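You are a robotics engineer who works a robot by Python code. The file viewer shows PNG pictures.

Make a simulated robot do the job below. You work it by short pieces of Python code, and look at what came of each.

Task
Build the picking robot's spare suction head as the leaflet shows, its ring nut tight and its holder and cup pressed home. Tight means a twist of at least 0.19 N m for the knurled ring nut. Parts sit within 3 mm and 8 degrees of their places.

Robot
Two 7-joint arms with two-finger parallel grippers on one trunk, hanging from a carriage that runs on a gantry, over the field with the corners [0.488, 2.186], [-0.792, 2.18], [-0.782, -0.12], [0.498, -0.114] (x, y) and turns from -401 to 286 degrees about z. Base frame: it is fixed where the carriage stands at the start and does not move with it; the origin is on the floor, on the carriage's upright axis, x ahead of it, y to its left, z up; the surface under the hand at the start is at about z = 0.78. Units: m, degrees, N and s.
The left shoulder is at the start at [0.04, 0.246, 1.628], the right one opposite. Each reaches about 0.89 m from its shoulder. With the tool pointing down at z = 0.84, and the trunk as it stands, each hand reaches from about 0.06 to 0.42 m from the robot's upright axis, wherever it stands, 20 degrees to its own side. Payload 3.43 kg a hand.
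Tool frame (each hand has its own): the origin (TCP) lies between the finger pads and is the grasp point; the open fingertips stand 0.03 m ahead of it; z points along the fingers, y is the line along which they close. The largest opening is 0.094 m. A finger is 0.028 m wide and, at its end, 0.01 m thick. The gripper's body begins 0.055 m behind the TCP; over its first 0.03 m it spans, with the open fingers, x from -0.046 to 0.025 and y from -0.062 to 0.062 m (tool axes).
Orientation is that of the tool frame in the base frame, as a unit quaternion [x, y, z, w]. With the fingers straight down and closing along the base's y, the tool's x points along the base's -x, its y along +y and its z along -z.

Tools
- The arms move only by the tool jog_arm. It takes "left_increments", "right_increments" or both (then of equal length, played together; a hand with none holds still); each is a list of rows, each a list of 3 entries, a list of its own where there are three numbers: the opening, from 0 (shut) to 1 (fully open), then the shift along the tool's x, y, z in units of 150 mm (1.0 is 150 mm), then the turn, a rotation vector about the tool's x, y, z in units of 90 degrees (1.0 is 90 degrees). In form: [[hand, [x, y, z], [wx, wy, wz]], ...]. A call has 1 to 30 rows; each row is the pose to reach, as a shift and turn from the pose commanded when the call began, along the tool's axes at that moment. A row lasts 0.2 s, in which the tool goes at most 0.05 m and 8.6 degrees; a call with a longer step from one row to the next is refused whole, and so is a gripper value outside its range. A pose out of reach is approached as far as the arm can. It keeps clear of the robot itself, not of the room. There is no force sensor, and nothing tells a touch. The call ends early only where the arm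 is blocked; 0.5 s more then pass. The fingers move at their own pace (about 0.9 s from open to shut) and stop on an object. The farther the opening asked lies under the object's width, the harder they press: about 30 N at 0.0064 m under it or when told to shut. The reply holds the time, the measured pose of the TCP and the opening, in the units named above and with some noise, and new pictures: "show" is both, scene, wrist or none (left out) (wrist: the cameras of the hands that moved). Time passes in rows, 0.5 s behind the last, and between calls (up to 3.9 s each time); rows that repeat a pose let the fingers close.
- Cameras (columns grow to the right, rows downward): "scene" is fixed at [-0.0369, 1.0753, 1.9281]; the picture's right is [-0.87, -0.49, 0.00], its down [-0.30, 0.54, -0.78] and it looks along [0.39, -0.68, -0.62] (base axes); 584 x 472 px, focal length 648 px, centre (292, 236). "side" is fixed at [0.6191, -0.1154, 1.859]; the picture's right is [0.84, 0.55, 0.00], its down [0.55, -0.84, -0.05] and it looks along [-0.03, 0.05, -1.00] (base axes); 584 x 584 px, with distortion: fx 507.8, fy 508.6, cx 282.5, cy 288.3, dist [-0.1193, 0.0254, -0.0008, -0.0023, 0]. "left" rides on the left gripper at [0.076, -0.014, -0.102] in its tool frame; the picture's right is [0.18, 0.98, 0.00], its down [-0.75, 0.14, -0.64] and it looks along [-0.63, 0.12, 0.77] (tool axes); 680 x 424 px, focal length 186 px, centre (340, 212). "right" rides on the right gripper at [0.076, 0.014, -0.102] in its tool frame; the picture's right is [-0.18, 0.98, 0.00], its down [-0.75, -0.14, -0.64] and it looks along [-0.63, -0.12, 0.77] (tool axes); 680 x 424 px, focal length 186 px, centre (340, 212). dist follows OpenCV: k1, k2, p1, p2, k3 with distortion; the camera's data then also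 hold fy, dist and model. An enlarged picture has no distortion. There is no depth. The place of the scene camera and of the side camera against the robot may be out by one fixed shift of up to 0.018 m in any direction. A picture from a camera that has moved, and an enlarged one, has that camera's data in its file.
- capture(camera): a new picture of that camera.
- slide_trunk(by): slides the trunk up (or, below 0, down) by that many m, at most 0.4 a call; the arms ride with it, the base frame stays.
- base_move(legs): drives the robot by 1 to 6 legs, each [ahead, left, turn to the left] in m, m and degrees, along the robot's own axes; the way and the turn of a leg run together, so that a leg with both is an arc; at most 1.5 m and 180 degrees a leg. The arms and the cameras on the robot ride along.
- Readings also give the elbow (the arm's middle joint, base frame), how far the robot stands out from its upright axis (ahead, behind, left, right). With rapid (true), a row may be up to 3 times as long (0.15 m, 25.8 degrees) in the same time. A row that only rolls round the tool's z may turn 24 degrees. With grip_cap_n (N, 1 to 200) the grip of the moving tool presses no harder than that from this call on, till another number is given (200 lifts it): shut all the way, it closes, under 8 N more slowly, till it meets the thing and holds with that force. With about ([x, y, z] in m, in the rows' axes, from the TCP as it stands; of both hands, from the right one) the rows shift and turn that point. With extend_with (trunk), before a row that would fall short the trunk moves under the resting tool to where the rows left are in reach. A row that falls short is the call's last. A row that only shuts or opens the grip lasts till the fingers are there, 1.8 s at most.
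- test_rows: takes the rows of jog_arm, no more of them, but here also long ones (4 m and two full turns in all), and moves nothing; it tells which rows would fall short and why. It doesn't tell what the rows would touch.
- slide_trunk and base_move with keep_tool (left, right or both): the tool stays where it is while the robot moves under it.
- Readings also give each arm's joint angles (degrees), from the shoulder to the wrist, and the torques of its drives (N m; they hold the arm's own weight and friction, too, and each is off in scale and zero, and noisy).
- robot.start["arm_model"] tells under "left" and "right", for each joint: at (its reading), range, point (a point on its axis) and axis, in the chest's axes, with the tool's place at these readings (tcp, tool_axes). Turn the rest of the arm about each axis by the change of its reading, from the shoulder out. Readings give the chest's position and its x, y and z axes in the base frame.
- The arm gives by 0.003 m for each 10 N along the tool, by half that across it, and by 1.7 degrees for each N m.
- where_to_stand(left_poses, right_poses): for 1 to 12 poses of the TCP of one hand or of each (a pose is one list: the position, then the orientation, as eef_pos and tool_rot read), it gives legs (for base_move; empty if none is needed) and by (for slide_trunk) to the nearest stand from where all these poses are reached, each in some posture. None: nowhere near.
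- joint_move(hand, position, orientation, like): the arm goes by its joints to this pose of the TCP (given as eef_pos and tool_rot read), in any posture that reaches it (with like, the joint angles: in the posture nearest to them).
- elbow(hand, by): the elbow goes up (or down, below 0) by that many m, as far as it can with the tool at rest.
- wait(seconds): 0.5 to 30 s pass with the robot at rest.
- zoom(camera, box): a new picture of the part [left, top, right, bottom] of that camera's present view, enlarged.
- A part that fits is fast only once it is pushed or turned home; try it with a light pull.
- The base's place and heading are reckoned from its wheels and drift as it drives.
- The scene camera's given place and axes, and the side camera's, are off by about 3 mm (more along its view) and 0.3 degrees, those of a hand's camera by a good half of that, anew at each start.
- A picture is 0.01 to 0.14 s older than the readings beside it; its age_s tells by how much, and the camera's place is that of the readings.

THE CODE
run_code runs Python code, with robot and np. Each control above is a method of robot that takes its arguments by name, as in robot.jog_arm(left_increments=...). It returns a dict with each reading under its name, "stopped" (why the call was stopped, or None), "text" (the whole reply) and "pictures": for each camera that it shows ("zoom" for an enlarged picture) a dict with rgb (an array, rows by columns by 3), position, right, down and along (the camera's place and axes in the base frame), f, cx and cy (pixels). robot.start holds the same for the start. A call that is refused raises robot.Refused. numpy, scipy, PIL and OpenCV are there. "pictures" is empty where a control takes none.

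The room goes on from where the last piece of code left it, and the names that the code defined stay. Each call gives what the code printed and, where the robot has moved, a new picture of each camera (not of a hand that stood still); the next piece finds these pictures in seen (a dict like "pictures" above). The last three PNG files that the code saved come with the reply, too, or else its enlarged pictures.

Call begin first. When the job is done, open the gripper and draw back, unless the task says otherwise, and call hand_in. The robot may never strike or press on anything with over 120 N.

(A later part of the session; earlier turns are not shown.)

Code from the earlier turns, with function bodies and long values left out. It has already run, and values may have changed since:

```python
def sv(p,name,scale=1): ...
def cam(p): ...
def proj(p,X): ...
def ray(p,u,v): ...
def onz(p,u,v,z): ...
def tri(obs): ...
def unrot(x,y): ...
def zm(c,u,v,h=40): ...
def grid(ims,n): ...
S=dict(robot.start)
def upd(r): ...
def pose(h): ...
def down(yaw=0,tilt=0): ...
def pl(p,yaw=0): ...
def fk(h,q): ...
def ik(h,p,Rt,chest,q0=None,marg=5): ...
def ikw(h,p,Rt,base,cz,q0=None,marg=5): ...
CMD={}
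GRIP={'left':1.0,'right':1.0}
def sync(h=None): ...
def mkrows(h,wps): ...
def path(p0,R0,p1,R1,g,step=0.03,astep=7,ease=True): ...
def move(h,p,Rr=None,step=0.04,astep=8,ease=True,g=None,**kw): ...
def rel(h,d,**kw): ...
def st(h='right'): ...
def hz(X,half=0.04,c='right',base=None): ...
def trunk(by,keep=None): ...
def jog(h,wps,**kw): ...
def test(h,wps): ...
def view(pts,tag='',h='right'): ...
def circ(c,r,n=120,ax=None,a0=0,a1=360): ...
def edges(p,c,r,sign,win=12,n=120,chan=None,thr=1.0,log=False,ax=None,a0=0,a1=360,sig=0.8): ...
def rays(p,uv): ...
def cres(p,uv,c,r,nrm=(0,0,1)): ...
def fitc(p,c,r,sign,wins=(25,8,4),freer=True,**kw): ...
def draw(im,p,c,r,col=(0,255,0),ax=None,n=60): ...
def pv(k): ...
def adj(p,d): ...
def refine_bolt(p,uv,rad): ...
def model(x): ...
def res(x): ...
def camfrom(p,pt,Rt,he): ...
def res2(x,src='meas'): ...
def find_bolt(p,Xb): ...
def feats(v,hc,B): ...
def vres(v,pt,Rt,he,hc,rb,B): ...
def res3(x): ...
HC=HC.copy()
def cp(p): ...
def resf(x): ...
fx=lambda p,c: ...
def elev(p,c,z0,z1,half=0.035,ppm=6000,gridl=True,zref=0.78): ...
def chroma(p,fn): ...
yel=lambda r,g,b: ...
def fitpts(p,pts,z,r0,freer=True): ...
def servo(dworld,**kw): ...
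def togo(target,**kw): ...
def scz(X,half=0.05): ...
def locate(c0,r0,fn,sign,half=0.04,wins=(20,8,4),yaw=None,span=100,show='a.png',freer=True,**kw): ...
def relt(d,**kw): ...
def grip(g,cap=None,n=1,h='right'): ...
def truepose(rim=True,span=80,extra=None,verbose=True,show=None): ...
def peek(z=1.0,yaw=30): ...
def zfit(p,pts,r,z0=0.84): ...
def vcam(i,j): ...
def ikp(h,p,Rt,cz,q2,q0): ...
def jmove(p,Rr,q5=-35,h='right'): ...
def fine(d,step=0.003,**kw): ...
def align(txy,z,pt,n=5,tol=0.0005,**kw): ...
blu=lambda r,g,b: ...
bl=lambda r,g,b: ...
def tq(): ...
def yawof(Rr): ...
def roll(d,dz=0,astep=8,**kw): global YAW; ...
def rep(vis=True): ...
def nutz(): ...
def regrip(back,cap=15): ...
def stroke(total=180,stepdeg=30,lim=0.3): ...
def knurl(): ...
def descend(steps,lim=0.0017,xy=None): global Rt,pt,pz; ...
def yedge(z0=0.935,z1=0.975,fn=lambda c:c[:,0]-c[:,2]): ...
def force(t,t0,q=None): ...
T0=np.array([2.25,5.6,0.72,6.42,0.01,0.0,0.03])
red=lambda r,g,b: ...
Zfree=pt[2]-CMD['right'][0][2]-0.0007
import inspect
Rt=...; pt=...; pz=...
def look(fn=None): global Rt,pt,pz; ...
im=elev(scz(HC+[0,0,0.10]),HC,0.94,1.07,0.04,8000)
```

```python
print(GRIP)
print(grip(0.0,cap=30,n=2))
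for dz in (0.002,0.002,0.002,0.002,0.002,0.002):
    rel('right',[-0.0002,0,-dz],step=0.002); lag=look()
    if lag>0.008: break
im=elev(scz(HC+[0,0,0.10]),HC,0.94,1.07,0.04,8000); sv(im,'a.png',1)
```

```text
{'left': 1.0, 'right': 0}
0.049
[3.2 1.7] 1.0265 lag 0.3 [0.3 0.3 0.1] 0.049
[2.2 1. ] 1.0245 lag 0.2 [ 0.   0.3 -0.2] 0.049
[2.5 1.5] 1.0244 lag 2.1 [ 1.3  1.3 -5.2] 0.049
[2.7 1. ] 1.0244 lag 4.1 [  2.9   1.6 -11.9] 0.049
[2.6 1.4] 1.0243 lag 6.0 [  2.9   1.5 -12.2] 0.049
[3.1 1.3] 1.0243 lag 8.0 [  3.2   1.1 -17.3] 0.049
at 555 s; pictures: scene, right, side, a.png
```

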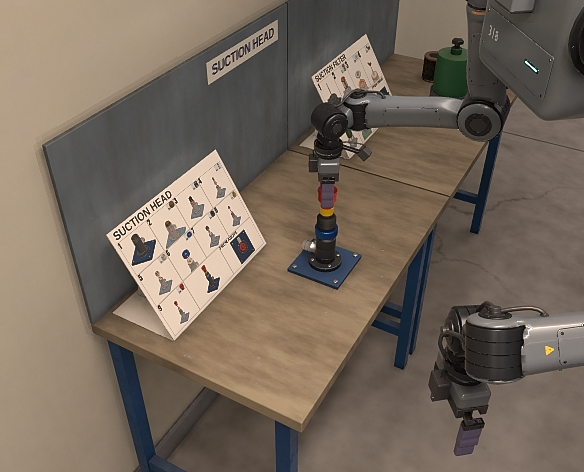

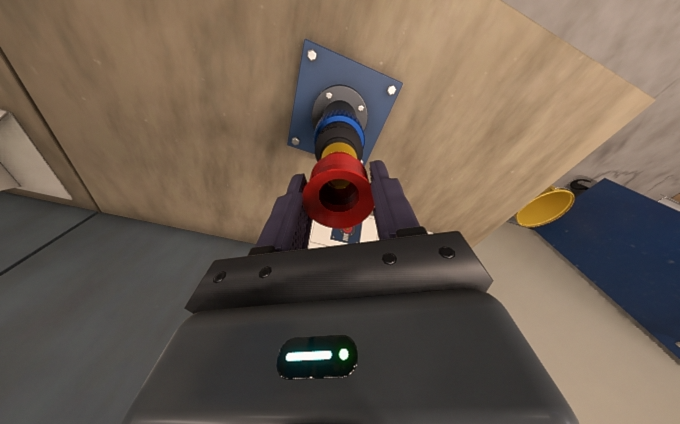

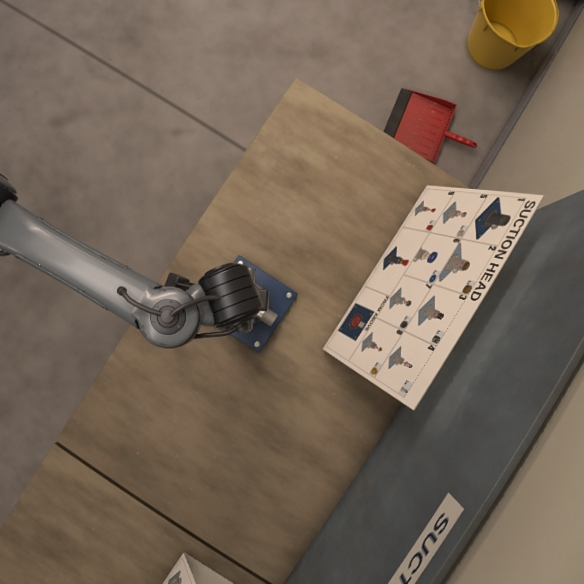

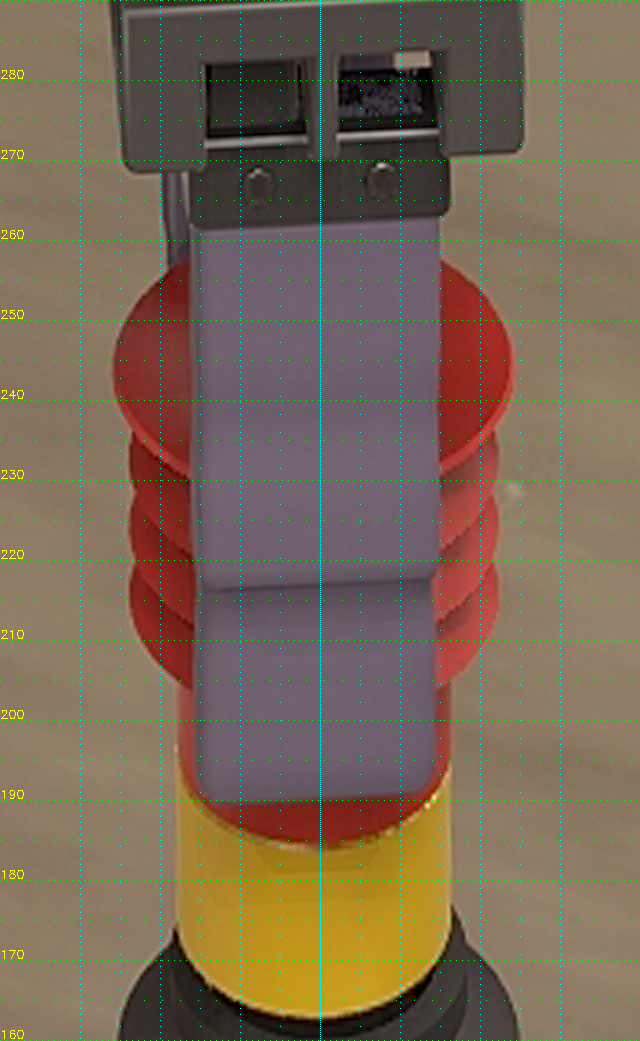

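```python
for dz in (0.002,0.002,0.002):
    rel('right',[-0.0004,0,-dz],step=0.002); lag=look()
    if lag>0.0125: break
im1=elev(scz(HC+[0,0,0.10]),HC,0.94,1.00,0.03,10000); sv(im1,'a.png',1)
```

```text
[3.2 0.5] 1.024 lag 9.7 [  4.    1.1 -20. ] 0.049
[4.4 1.4] 1.0233 lag 11.0 [  4.7   2.1 -23.2] 0.0492
[3.9 1.2] 1.0224 lag 12.2 [  3.7   2.4 -24.1] 0.0489
at 559 s; pictures: scene, side, a.png
```

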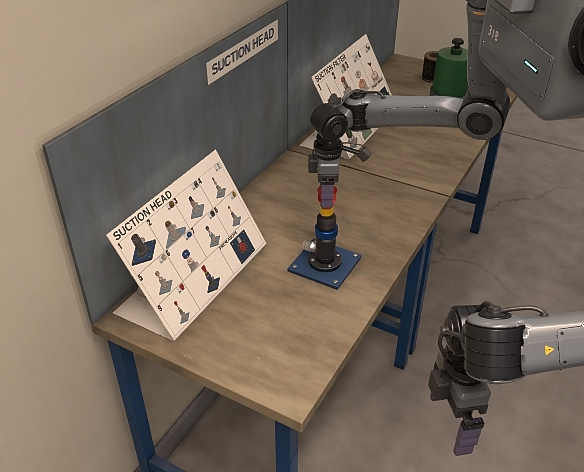

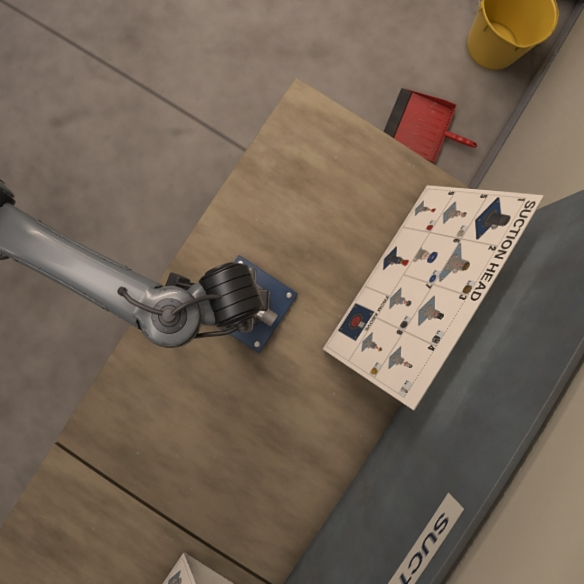

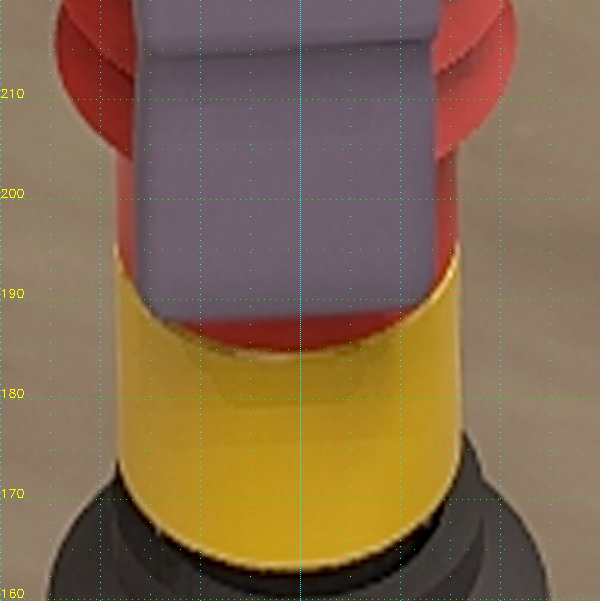

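```python
rel('right',[0.001,0,0.005],step=0.002); look()
rel('right',[0.001,0,0.005],step=0.002); look()
rel('right',[0.0003,0,0.002],step=0.002); look()
z0=pt[2]
for dz in (0.0012,0.0012,0.001,0.001,0.001,0.001):
    rel('right',[0,0,dz],step=0.002); lag=look()
    if lag<-0.0035 or pt[2]>z0+0.0035: break
im1=elev(scz(HC+[0,0,0.10]),HC,0.94,1.00,0.03,10000); sv(im1,'a.png',1)
```

```text
[3.8 1.3] 1.0224 lag 7.1 [  1.8   1.8 -14.3] 0.0489
[2.6 1.3] 1.023 lag 2.8 [ 0.3  1.  -3.6] 0.0489
[2.6 1.1] 1.0229 lag 0.6 [ 0.4  0.4 -2.6] 0.0489
[2.3 1.4] 1.0234 lag -0.1 [ 0.2  0.4 -0.7] 0.0489
[2.3 1.3] 1.0256 lag 0.9 [ 0.6  0.3 -0.5] 0.0489
[2.4 1.2] 1.0261 lag 0.4 [ 0.2  0.4 -0.5] 0.0489
[2.3 1.3] 1.0272 lag 0.6 [-0.   0.5 -0. ] 0.0489
at 567 s; pictures: scene, right, side, a.png
```

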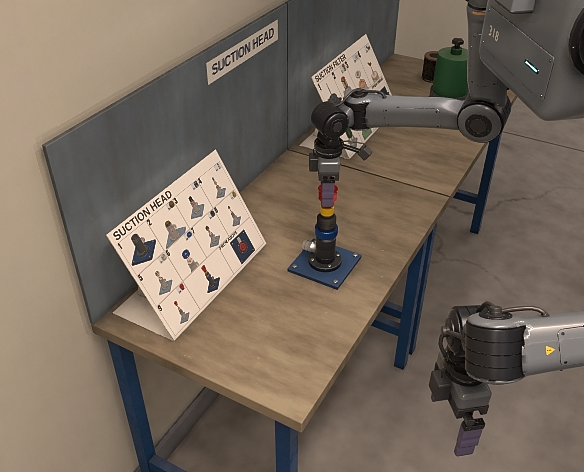

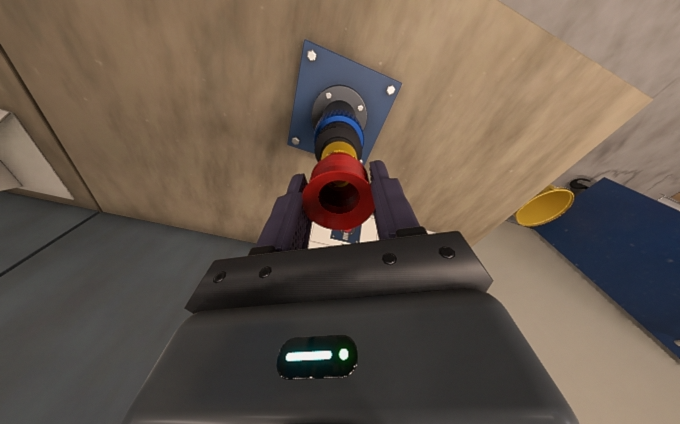

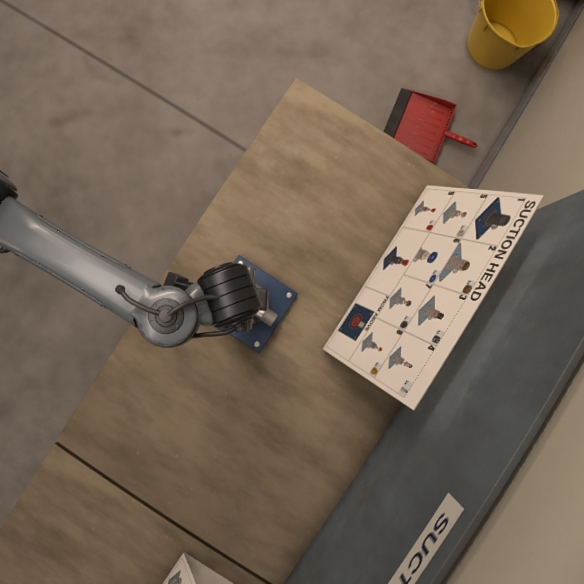

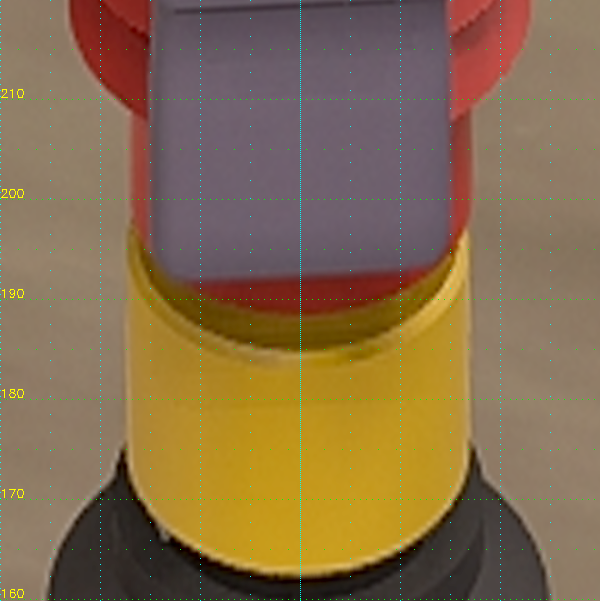

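```python
for dz in (0.004,0.004,0.004,0.004):
    rel('right',[0,0,dz],step=0.002); lag=look()
    if lag<-0.0015: break
im1=elev(scz(HC+[0,0,0.10]),HC,0.94,1.06,0.035,8000); sv(im1,'a.png',1)
p=hz(np.r_[HC[:2],1.0],0.04); sv(p['rgb'],'b.png',1)
```

```text
[2.3 0.7] 1.0308 lag 0.1 [ 0.2  0.4 -0.3] 0.0489
[3.3 1.5] 1.0342 lag -0.4 [ 0.3  0.4 -0.3] 0.0489
[2.7 1.8] 1.0403 lag 1.7 [0.1 1.  0.1] 0.0489
[2.7 1.5] 1.0425 lag -0.1 [0.2 1.1 0.1] 0.0489
at 573 s; pictures: scene, right, side, a.png, b.png
```

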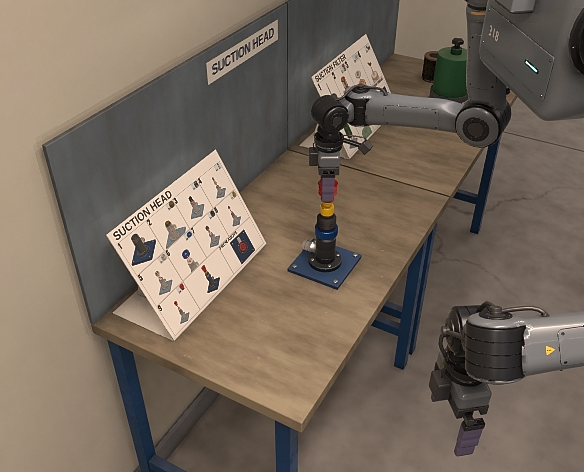

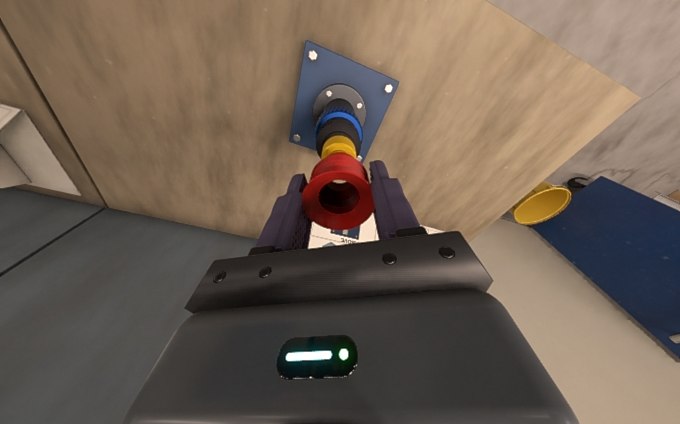

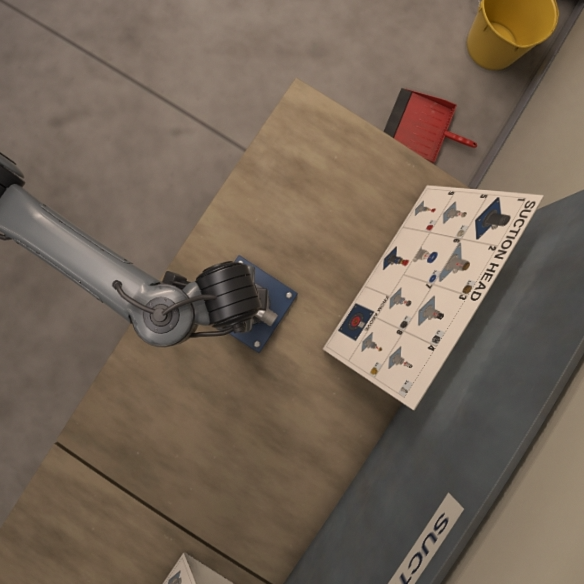

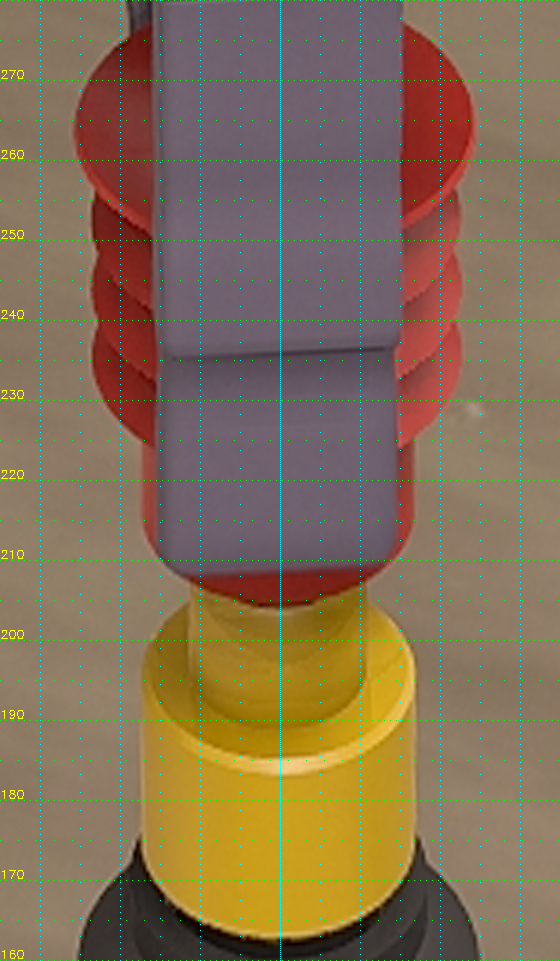

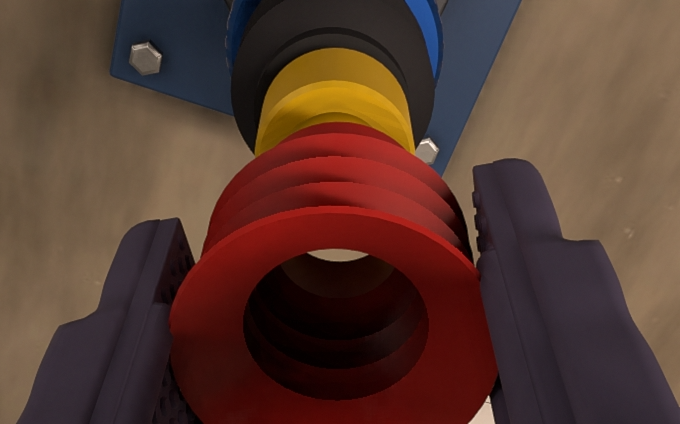

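```python
def edges():
    p=scz(HC+[0,0,0.10]); im=elev(p,HC,0.935,0.995,0.025,10000); return im
for dz in (0.004,0.004,0.003,0.002,0.0015,0.001,0.001,0.001,0.001,0.001,0.001,0.001,0.001):
    rel('right',[0,0,-dz],step=0.002); lag=look()
    if lag>0.002: break
sv(edges(),'a.png',1)
```

```text
[1.2 2. ] 1.0399 lag 1.2 [-0.2  1.   0.4] 0.0489
[1.7 1.2] 1.035 lag 0.3 [ 0.1  0.6 -0.2] 0.0489
[1.7 0.8] 1.0314 lag -0.3 [-0.3  0.7  0.3] 0.0489
[1.9 0.8] 1.0303 lag 0.6 [-0.5  0.7  0.3] 0.0489
[1.9 0.6] 1.0288 lag 0.6 [-0.1  0.7 -0.2] 0.0489
[2.  0.9] 1.0263 lag -0.9 [-0.2  0.3  0.4] 0.0489
[1.8 0.9] 1.0259 lag -0.3 [-0.1  0.2 -0.2] 0.0489
[1.9 0.6] 1.0249 lag -0.3 [ 0.4  0.2 -0.6] 0.0489
[1.9 0.6] 1.0249 lag 0.7 [-0.   0.6 -0.5] 0.0489
[2.1 0.8] 1.024 lag 0.8 [ 0.1  0.3 -0.1] 0.0489
[1.8 1.6] 1.0229 lag 0.7 [-0.4  0.1 -0.2] 0.0489
[1.3 0.6] 1.023 lag 1.8 [-1.9  1.3 -1.5] 0.0489
[1.9 1.4] 1.0229 lag 2.7 [-0.2  0.8 -4.6] 0.0489
at 587 s; pictures: scene, right, side, a.png
```

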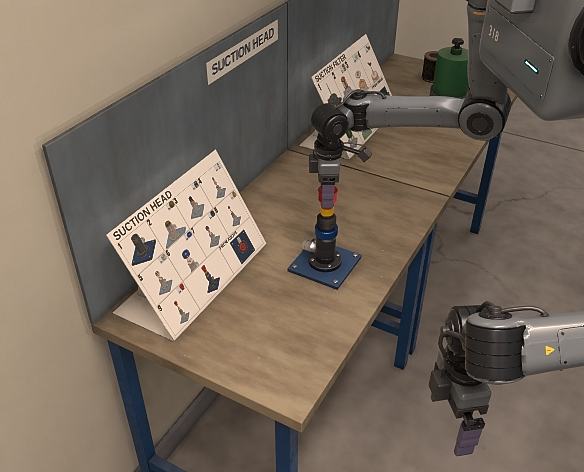

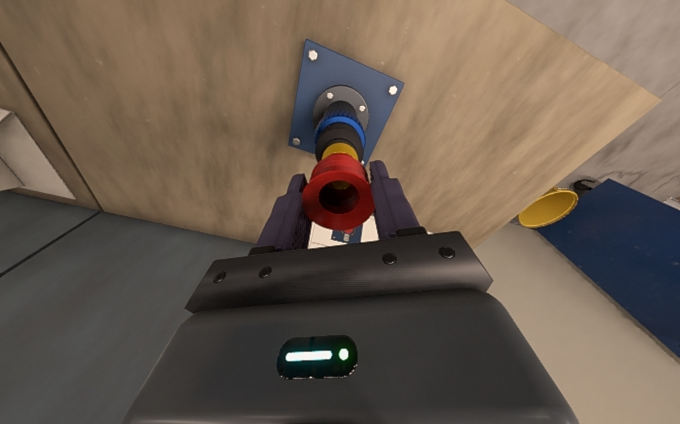

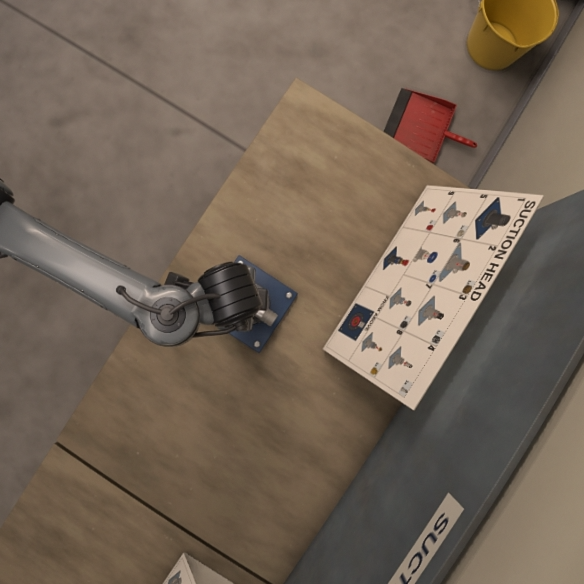

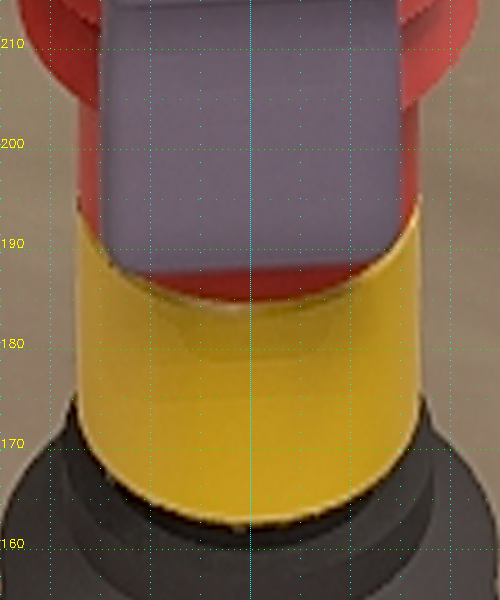

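```python
for dz in (0.0015,0.0015,0.001):
    rel('right',[-0.0003,0,-dz],step=0.002); lag=look()
upd(robot.wait(seconds=1.0))
i1=edges()
rel('right',[0.0006,0,0.003],step=0.002); look()
rel('right',[0.0003,0,0.002],step=0.002); look()
i2=edges()
sv(np.hstack([i1,i2]),'a.png',1)
```

```text
[2.3 1.2] 1.0228 lag 4.1 [-0.2  1.5 -6.2] 0.0489
[3.3 0.8] 1.0231 lag 5.9 [  3.    2.1 -14. ] 0.0489
[2.9 1.1] 1.023 lag 6.9 [  2.    1.9 -15.3] 0.0489
[2.8 1.1] 1.0223 lag 3.1 [ 1.1  1.2 -6.9] 0.0489
[2.8 1. ] 1.0224 lag 1.2 [ 0.2  1.9 -2.6] 0.0489
at 593 s; pictures: scene, side, a.png
```

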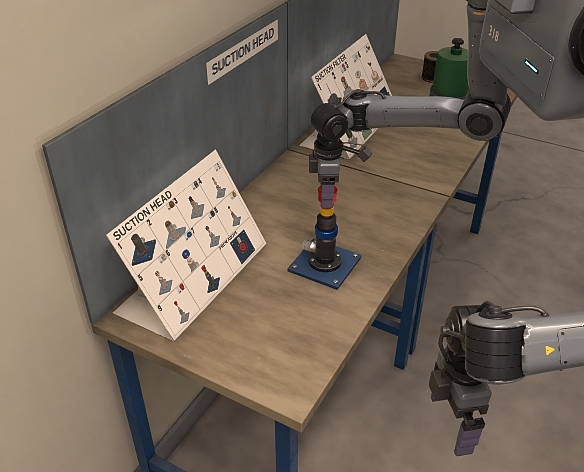

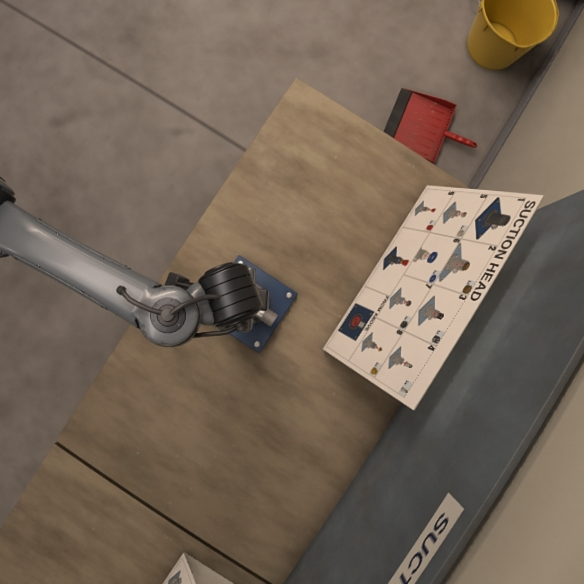

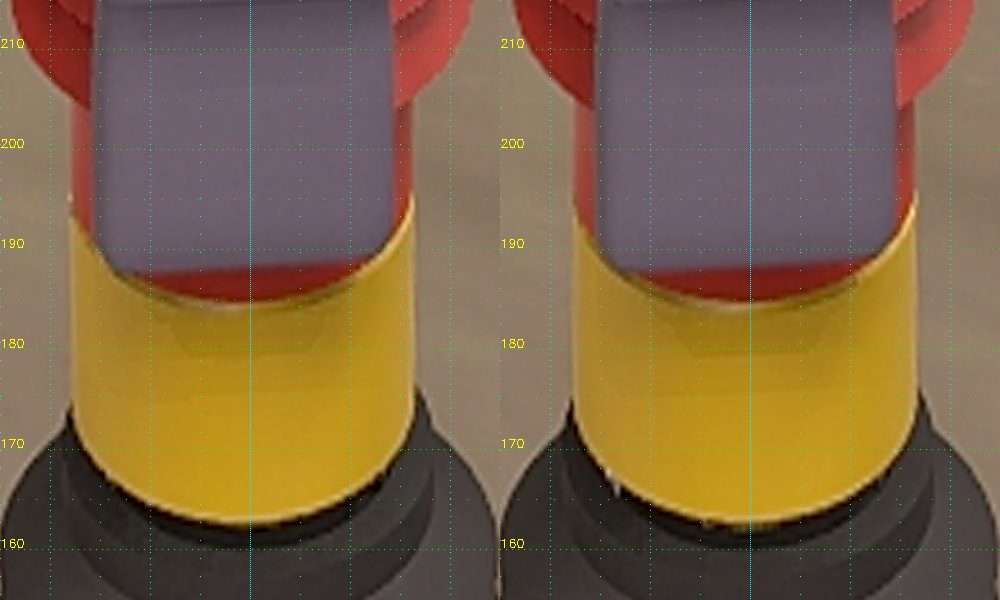

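```python
rel('right',[0,0,0.0007],step=0.002)
print(grip(0.0,cap=3,n=4)); look()
i1=edges()
for dz in (0.001,0.001,0.001,0.001,0.002):
    rel('right',[0,0,dz],step=0.001); lag=look()
i2=edges()
sv(np.hstack([i1,i2]),'a.png',1)
```

```text
0.0497
[2.5 0.5] 1.0224 lag 0.5 [0.3 0.3 0.1] 0.0498
[2.5 0.9] 1.0235 lag 0.6 [0.2 0.2 0.9] 0.0498
[2.5 0.9] 1.0234 lag -0.5 [0.3 0.2 0.4] 0.0498
[1.8 1.9] 1.0245 lag -0.4 [0.5 0.1 3.5] 0.0497
[1.5 2.5] 1.0248 lag -1.1 [-1.1  0.5  5.3] 0.0498
[1.4 1.3] 1.027 lag -0.9 [-0.2  0.4  2.5] 0.0497
at 601 s; pictures: scene, right, side, a.png
```

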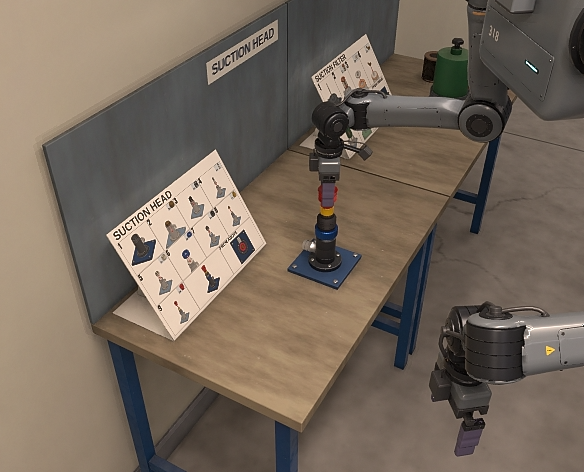

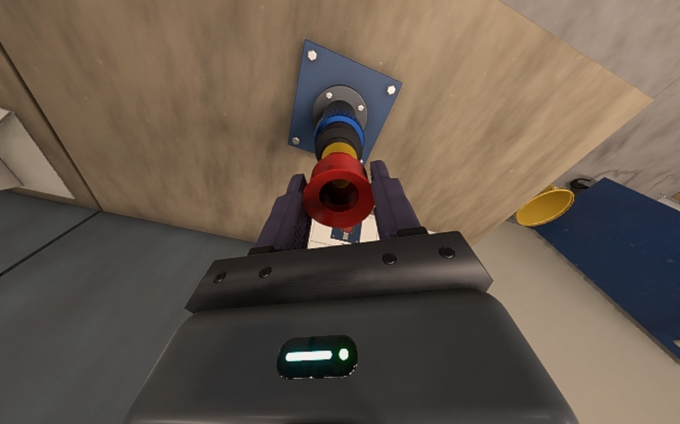

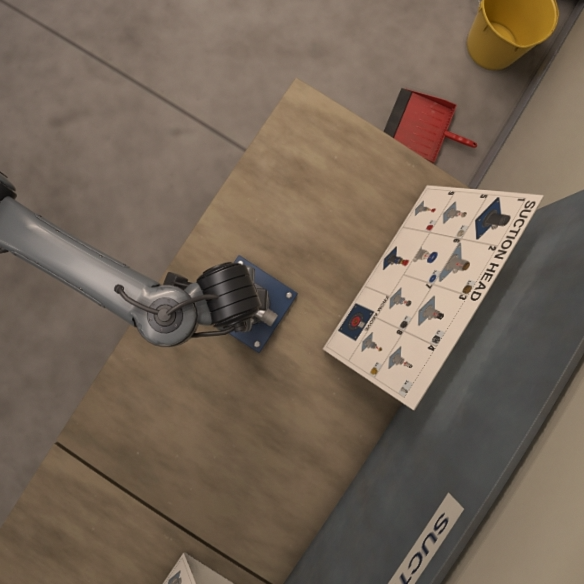

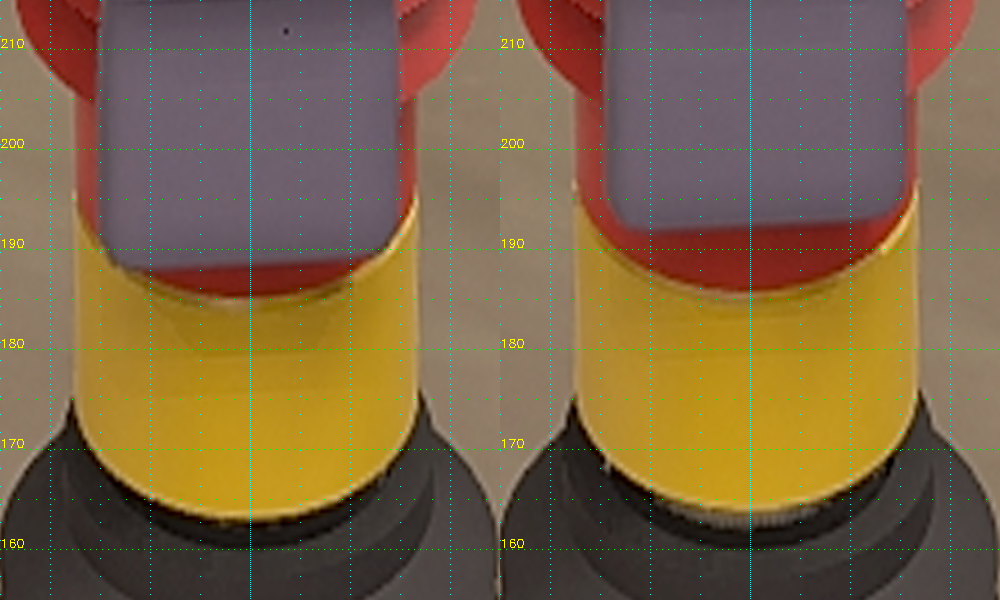

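```python
print(grip(0.78,n=5)); upd(robot.wait(seconds=0.8)); st()
i1=edges()
rel('right',[0,0,0.048],step=0.012); upd(robot.wait(seconds=0.5)); st()
i2=edges()
sv(np.hstack([i1,i2]),'a.png',1)
sv(elev(scz(HC+[0,0,0.10]),HC,0.94,1.07,0.04,7000),'b.png',1)
```

```text
0.0728
right p [ 0.5497 -0.1228  1.0277] err mm [0.41 0.08 0.15] rot err [ 0.06 -0.22  0.02] w 0.0728 cz 1.6174 
   q [-13.9, -3.2, 36.4, 98.5, -50.7, -82.5, 24.2] tq [2.37, 5.73, 0.49, 6.25, 0.0, 0.02, 0.03]
right p [ 0.5489 -0.1224  1.0754] err mm [-0.39  0.48 -0.15] rot err [ 0.06 -0.22  0.02] w 0.0728 cz 1.6174 
   q [-7.8, -13.0, 47.4, 106.8, -56.0, -93.4, 17.2] tq [2.96, 3.96, -0.91, 6.3, 0.03, 0.06, 0.02]
at 605 s; pictures: scene, right, side, a.png, b.png
```

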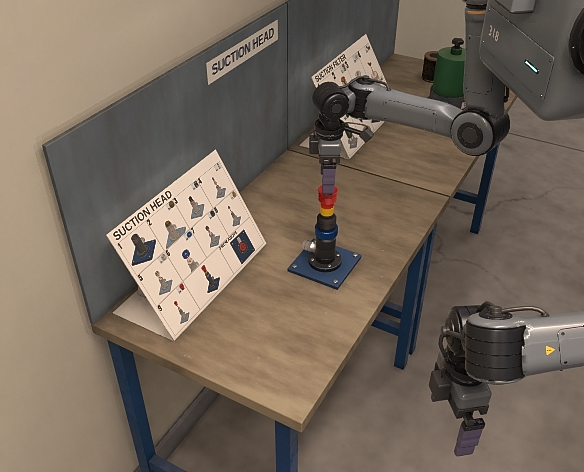

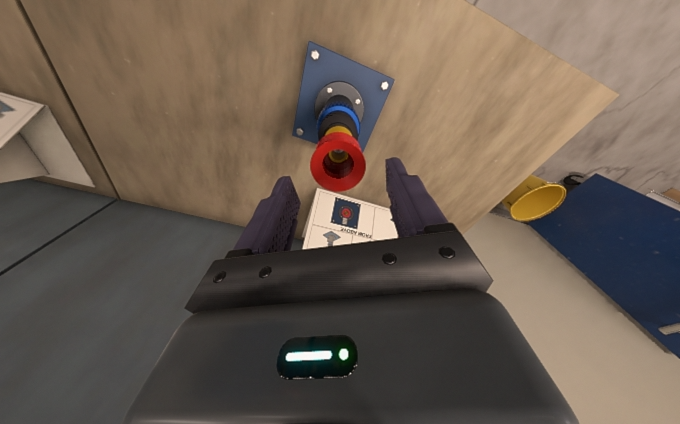

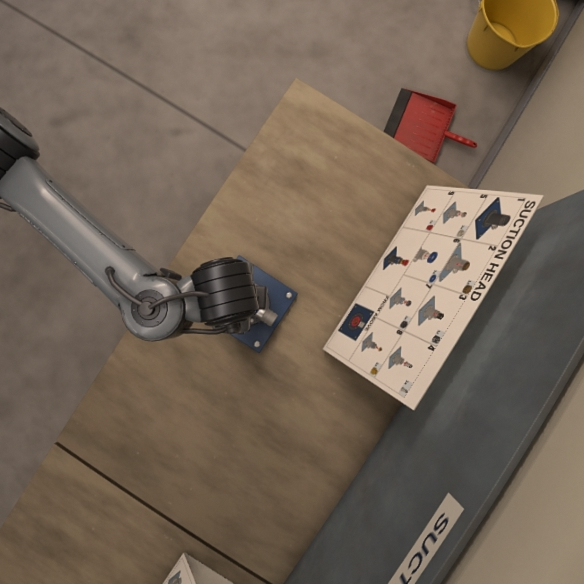

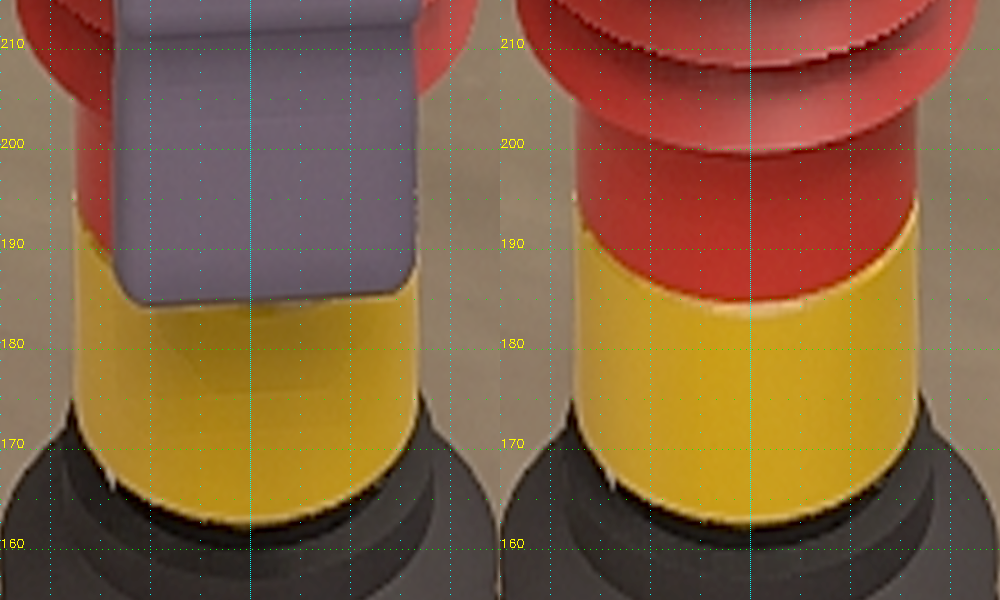

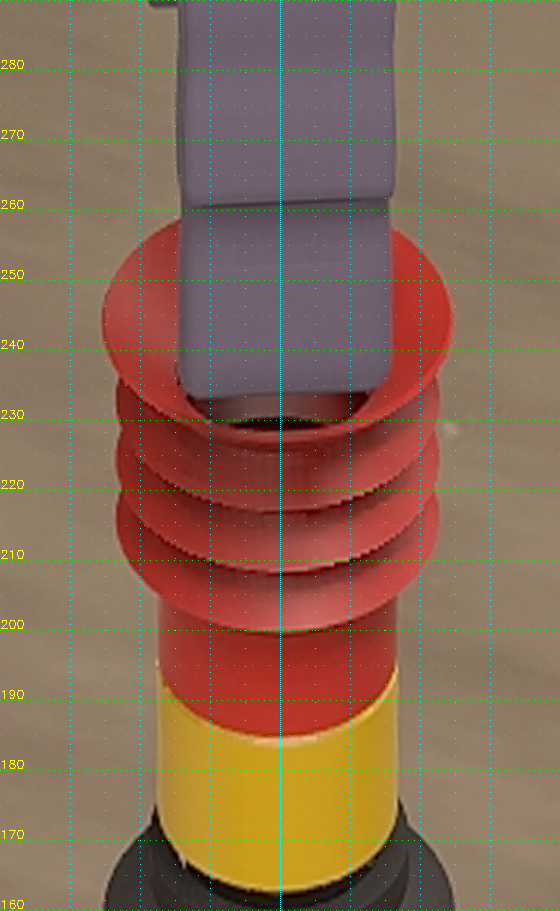

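```python
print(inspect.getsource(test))
tgt=np.array([0.46,-0.32,1.075])
print(test('right',[(tgt,CMD['right'][1])]))
```

```text
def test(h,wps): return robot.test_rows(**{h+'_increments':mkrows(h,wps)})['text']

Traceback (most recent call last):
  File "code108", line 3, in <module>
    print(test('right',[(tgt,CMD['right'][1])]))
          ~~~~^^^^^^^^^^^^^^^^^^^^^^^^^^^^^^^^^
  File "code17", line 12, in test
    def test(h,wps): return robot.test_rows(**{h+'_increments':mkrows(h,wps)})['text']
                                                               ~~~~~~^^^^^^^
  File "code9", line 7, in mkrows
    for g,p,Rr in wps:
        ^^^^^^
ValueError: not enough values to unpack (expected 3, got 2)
at 605 s; pictures: none, as the robot has not moved
```

```python
print(test('right',path(*CMD['right'],tgt,CMD['right'][1],0.78,0.03,8,True)))
```

```text
every row is in reach
at 605 s; pictures: scene, side
```

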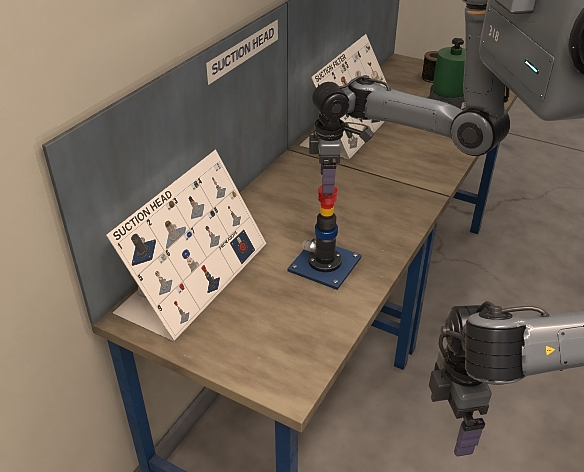

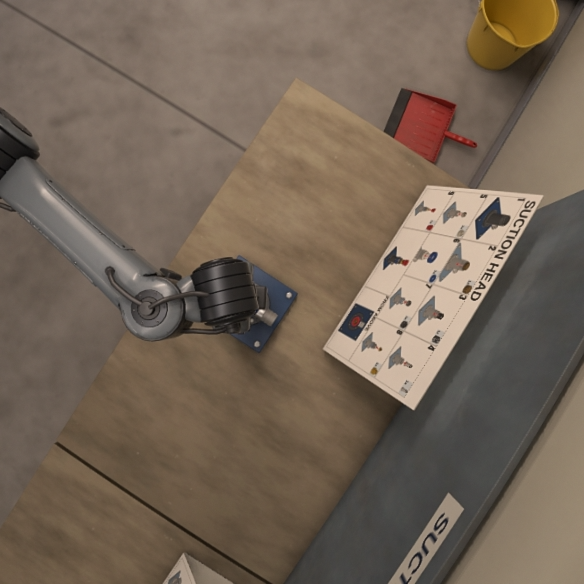

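```python
move('right',tgt,step=0.02); grip(1.0,cap=200,n=3); upd(robot.wait(seconds=2)); st()
a=robot.zoom(camera='scene',box=[266,175,386,295])['pictures']['zoom']['rgb']; sv(a,'a.png',1)
b=robot.zoom(camera='side',box=[200,255,304,359])['pictures']['zoom']['rgb']
c=robot.zoom(camera='side',box=[325,235,435,345])['pictures']['zoom']['rgb']
sv(np.hstack([b,np.rot90(c)]) if b.shape==c.shape else b,'b.png',1)
d=robot.zoom(camera='scene',box=[100,145,275,345])['pictures']['zoom']['rgb']; sv(d,'c.png',2)
```

```text
right p [ 0.4604 -0.3195  1.0747] err mm [ 0.4  0.5 -0.3] rot err [ 0.17 -0.19  0.02] w 0.0936 cz 1.6178 
   q [-12.6, -13.6, 55.9, 109.2, 74.3, -93.3, -121.4] tq [-0.04, 5.84, 0.64, 6.12, 0.0, 0.04, 0.03]
at 615 s; pictures: scene, right, side, a.png, b.png, c.png
```

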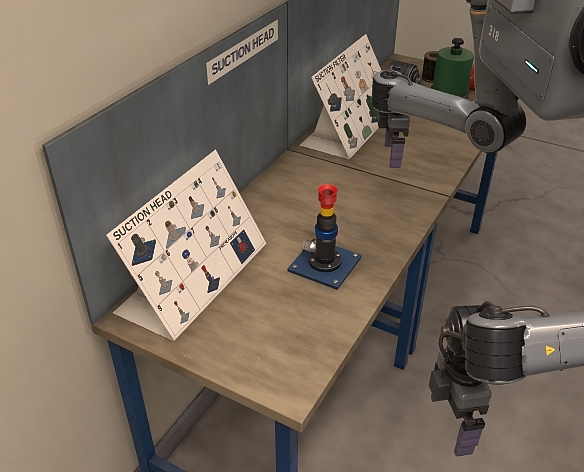

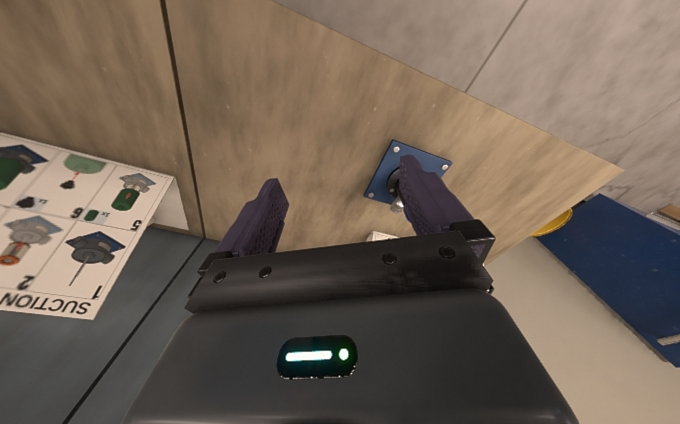

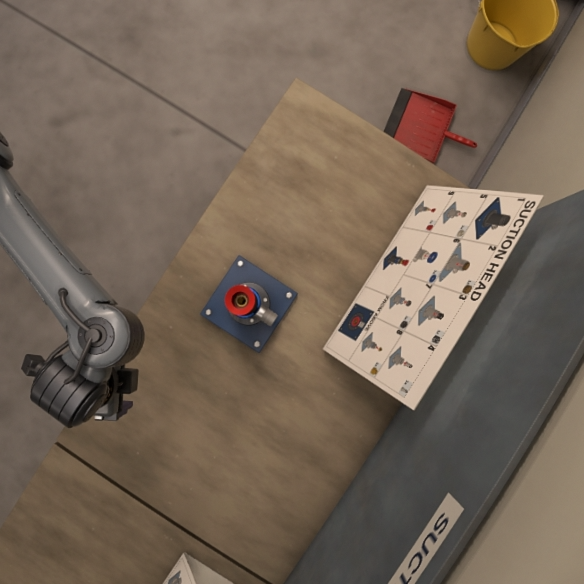

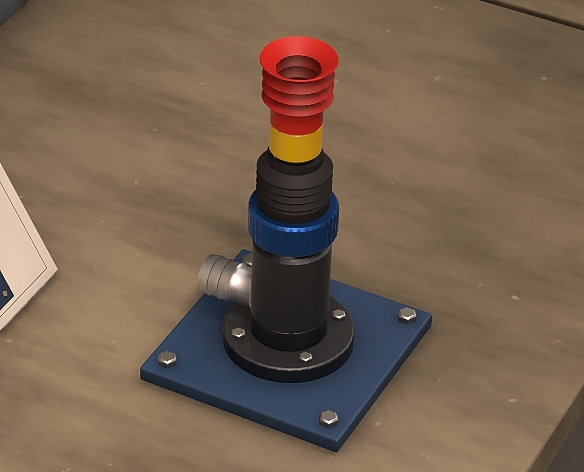

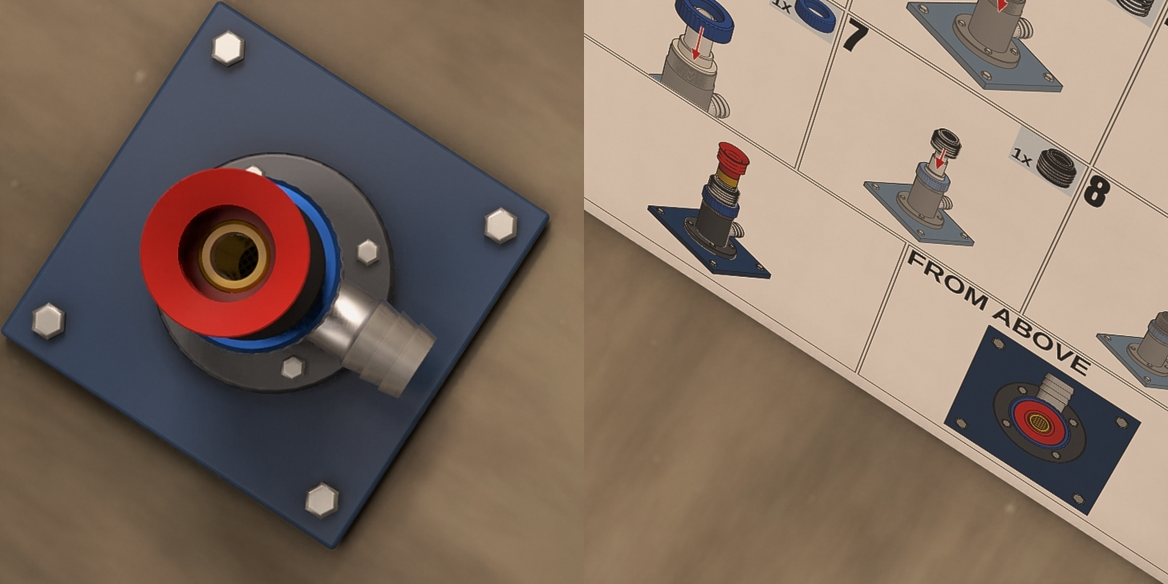

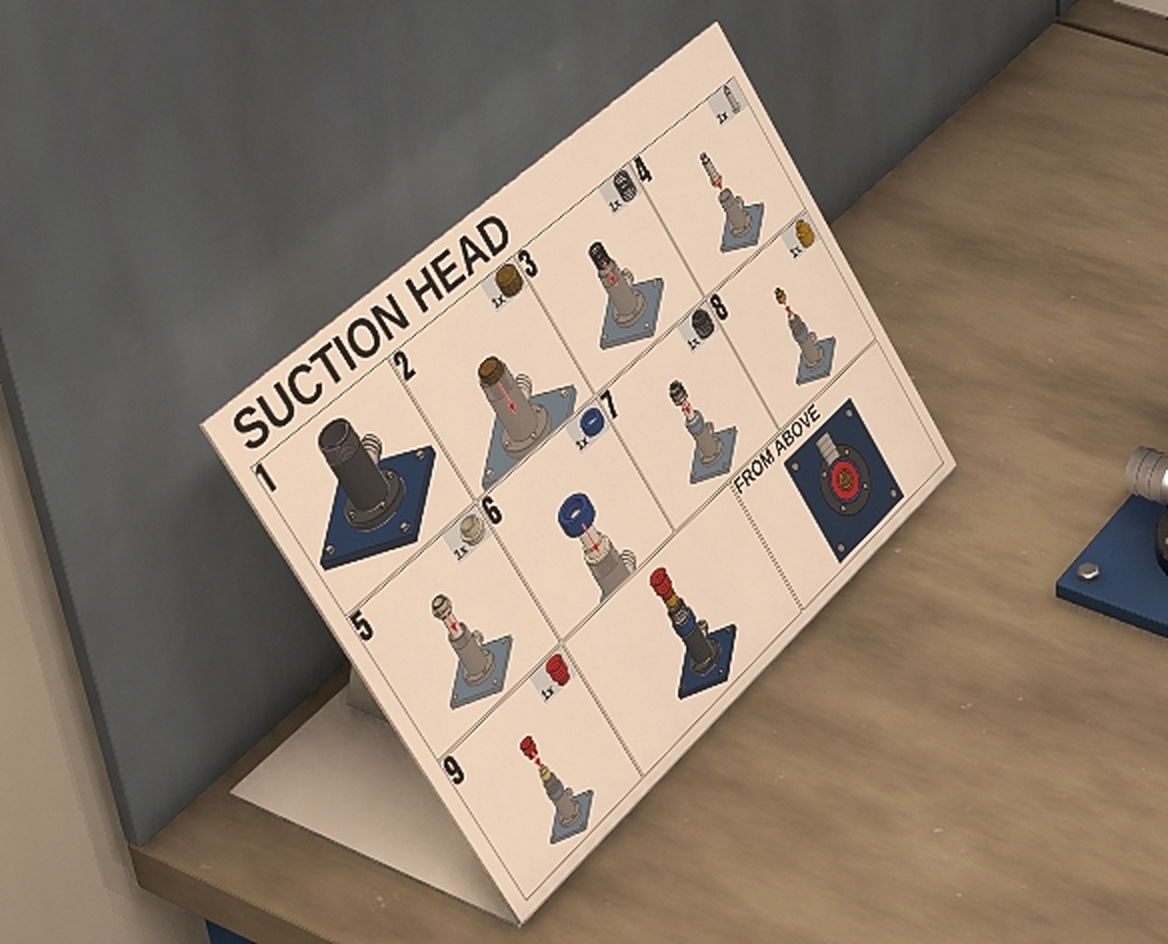

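```python
i3=edges()
sv(np.hstack([i2,i3]),'a.png',1)
sv(elev(scz(HC+[0,0,0.04],0.11) if False else scz(HC+[0,0,0.0]),HC,0.86,0.96,0.04,7000),'b.png',1)
print(np.abs(i2.astype(float)-i3).mean())
```

```text
4.513766666666666
at 615 s; pictures: a.png, b.png
```

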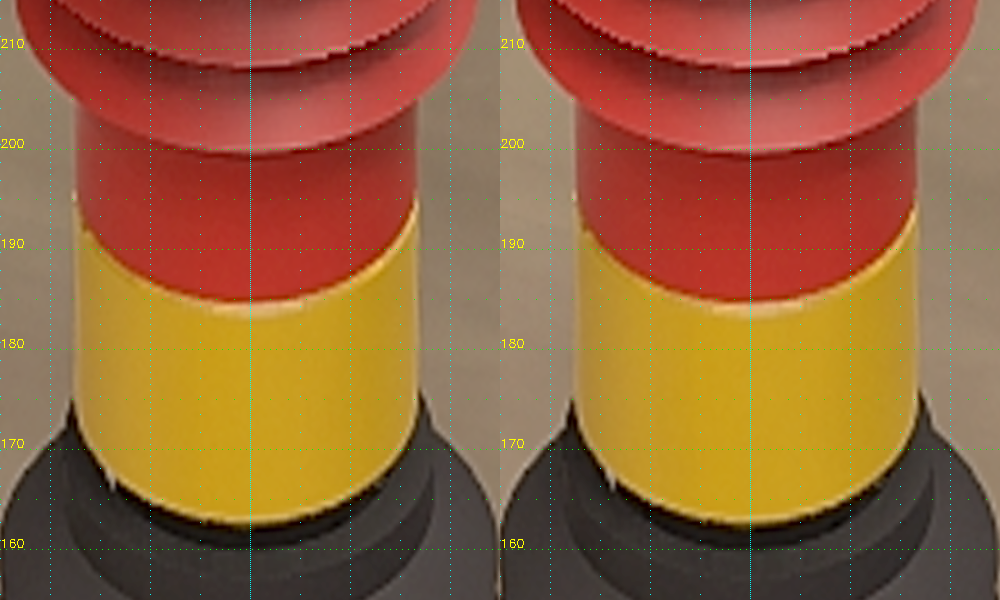

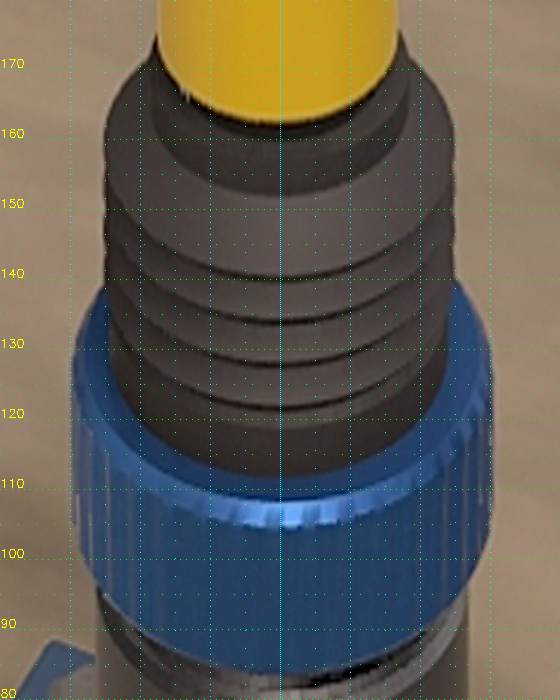

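Request:
hand_in()

```text
Handed in.
```

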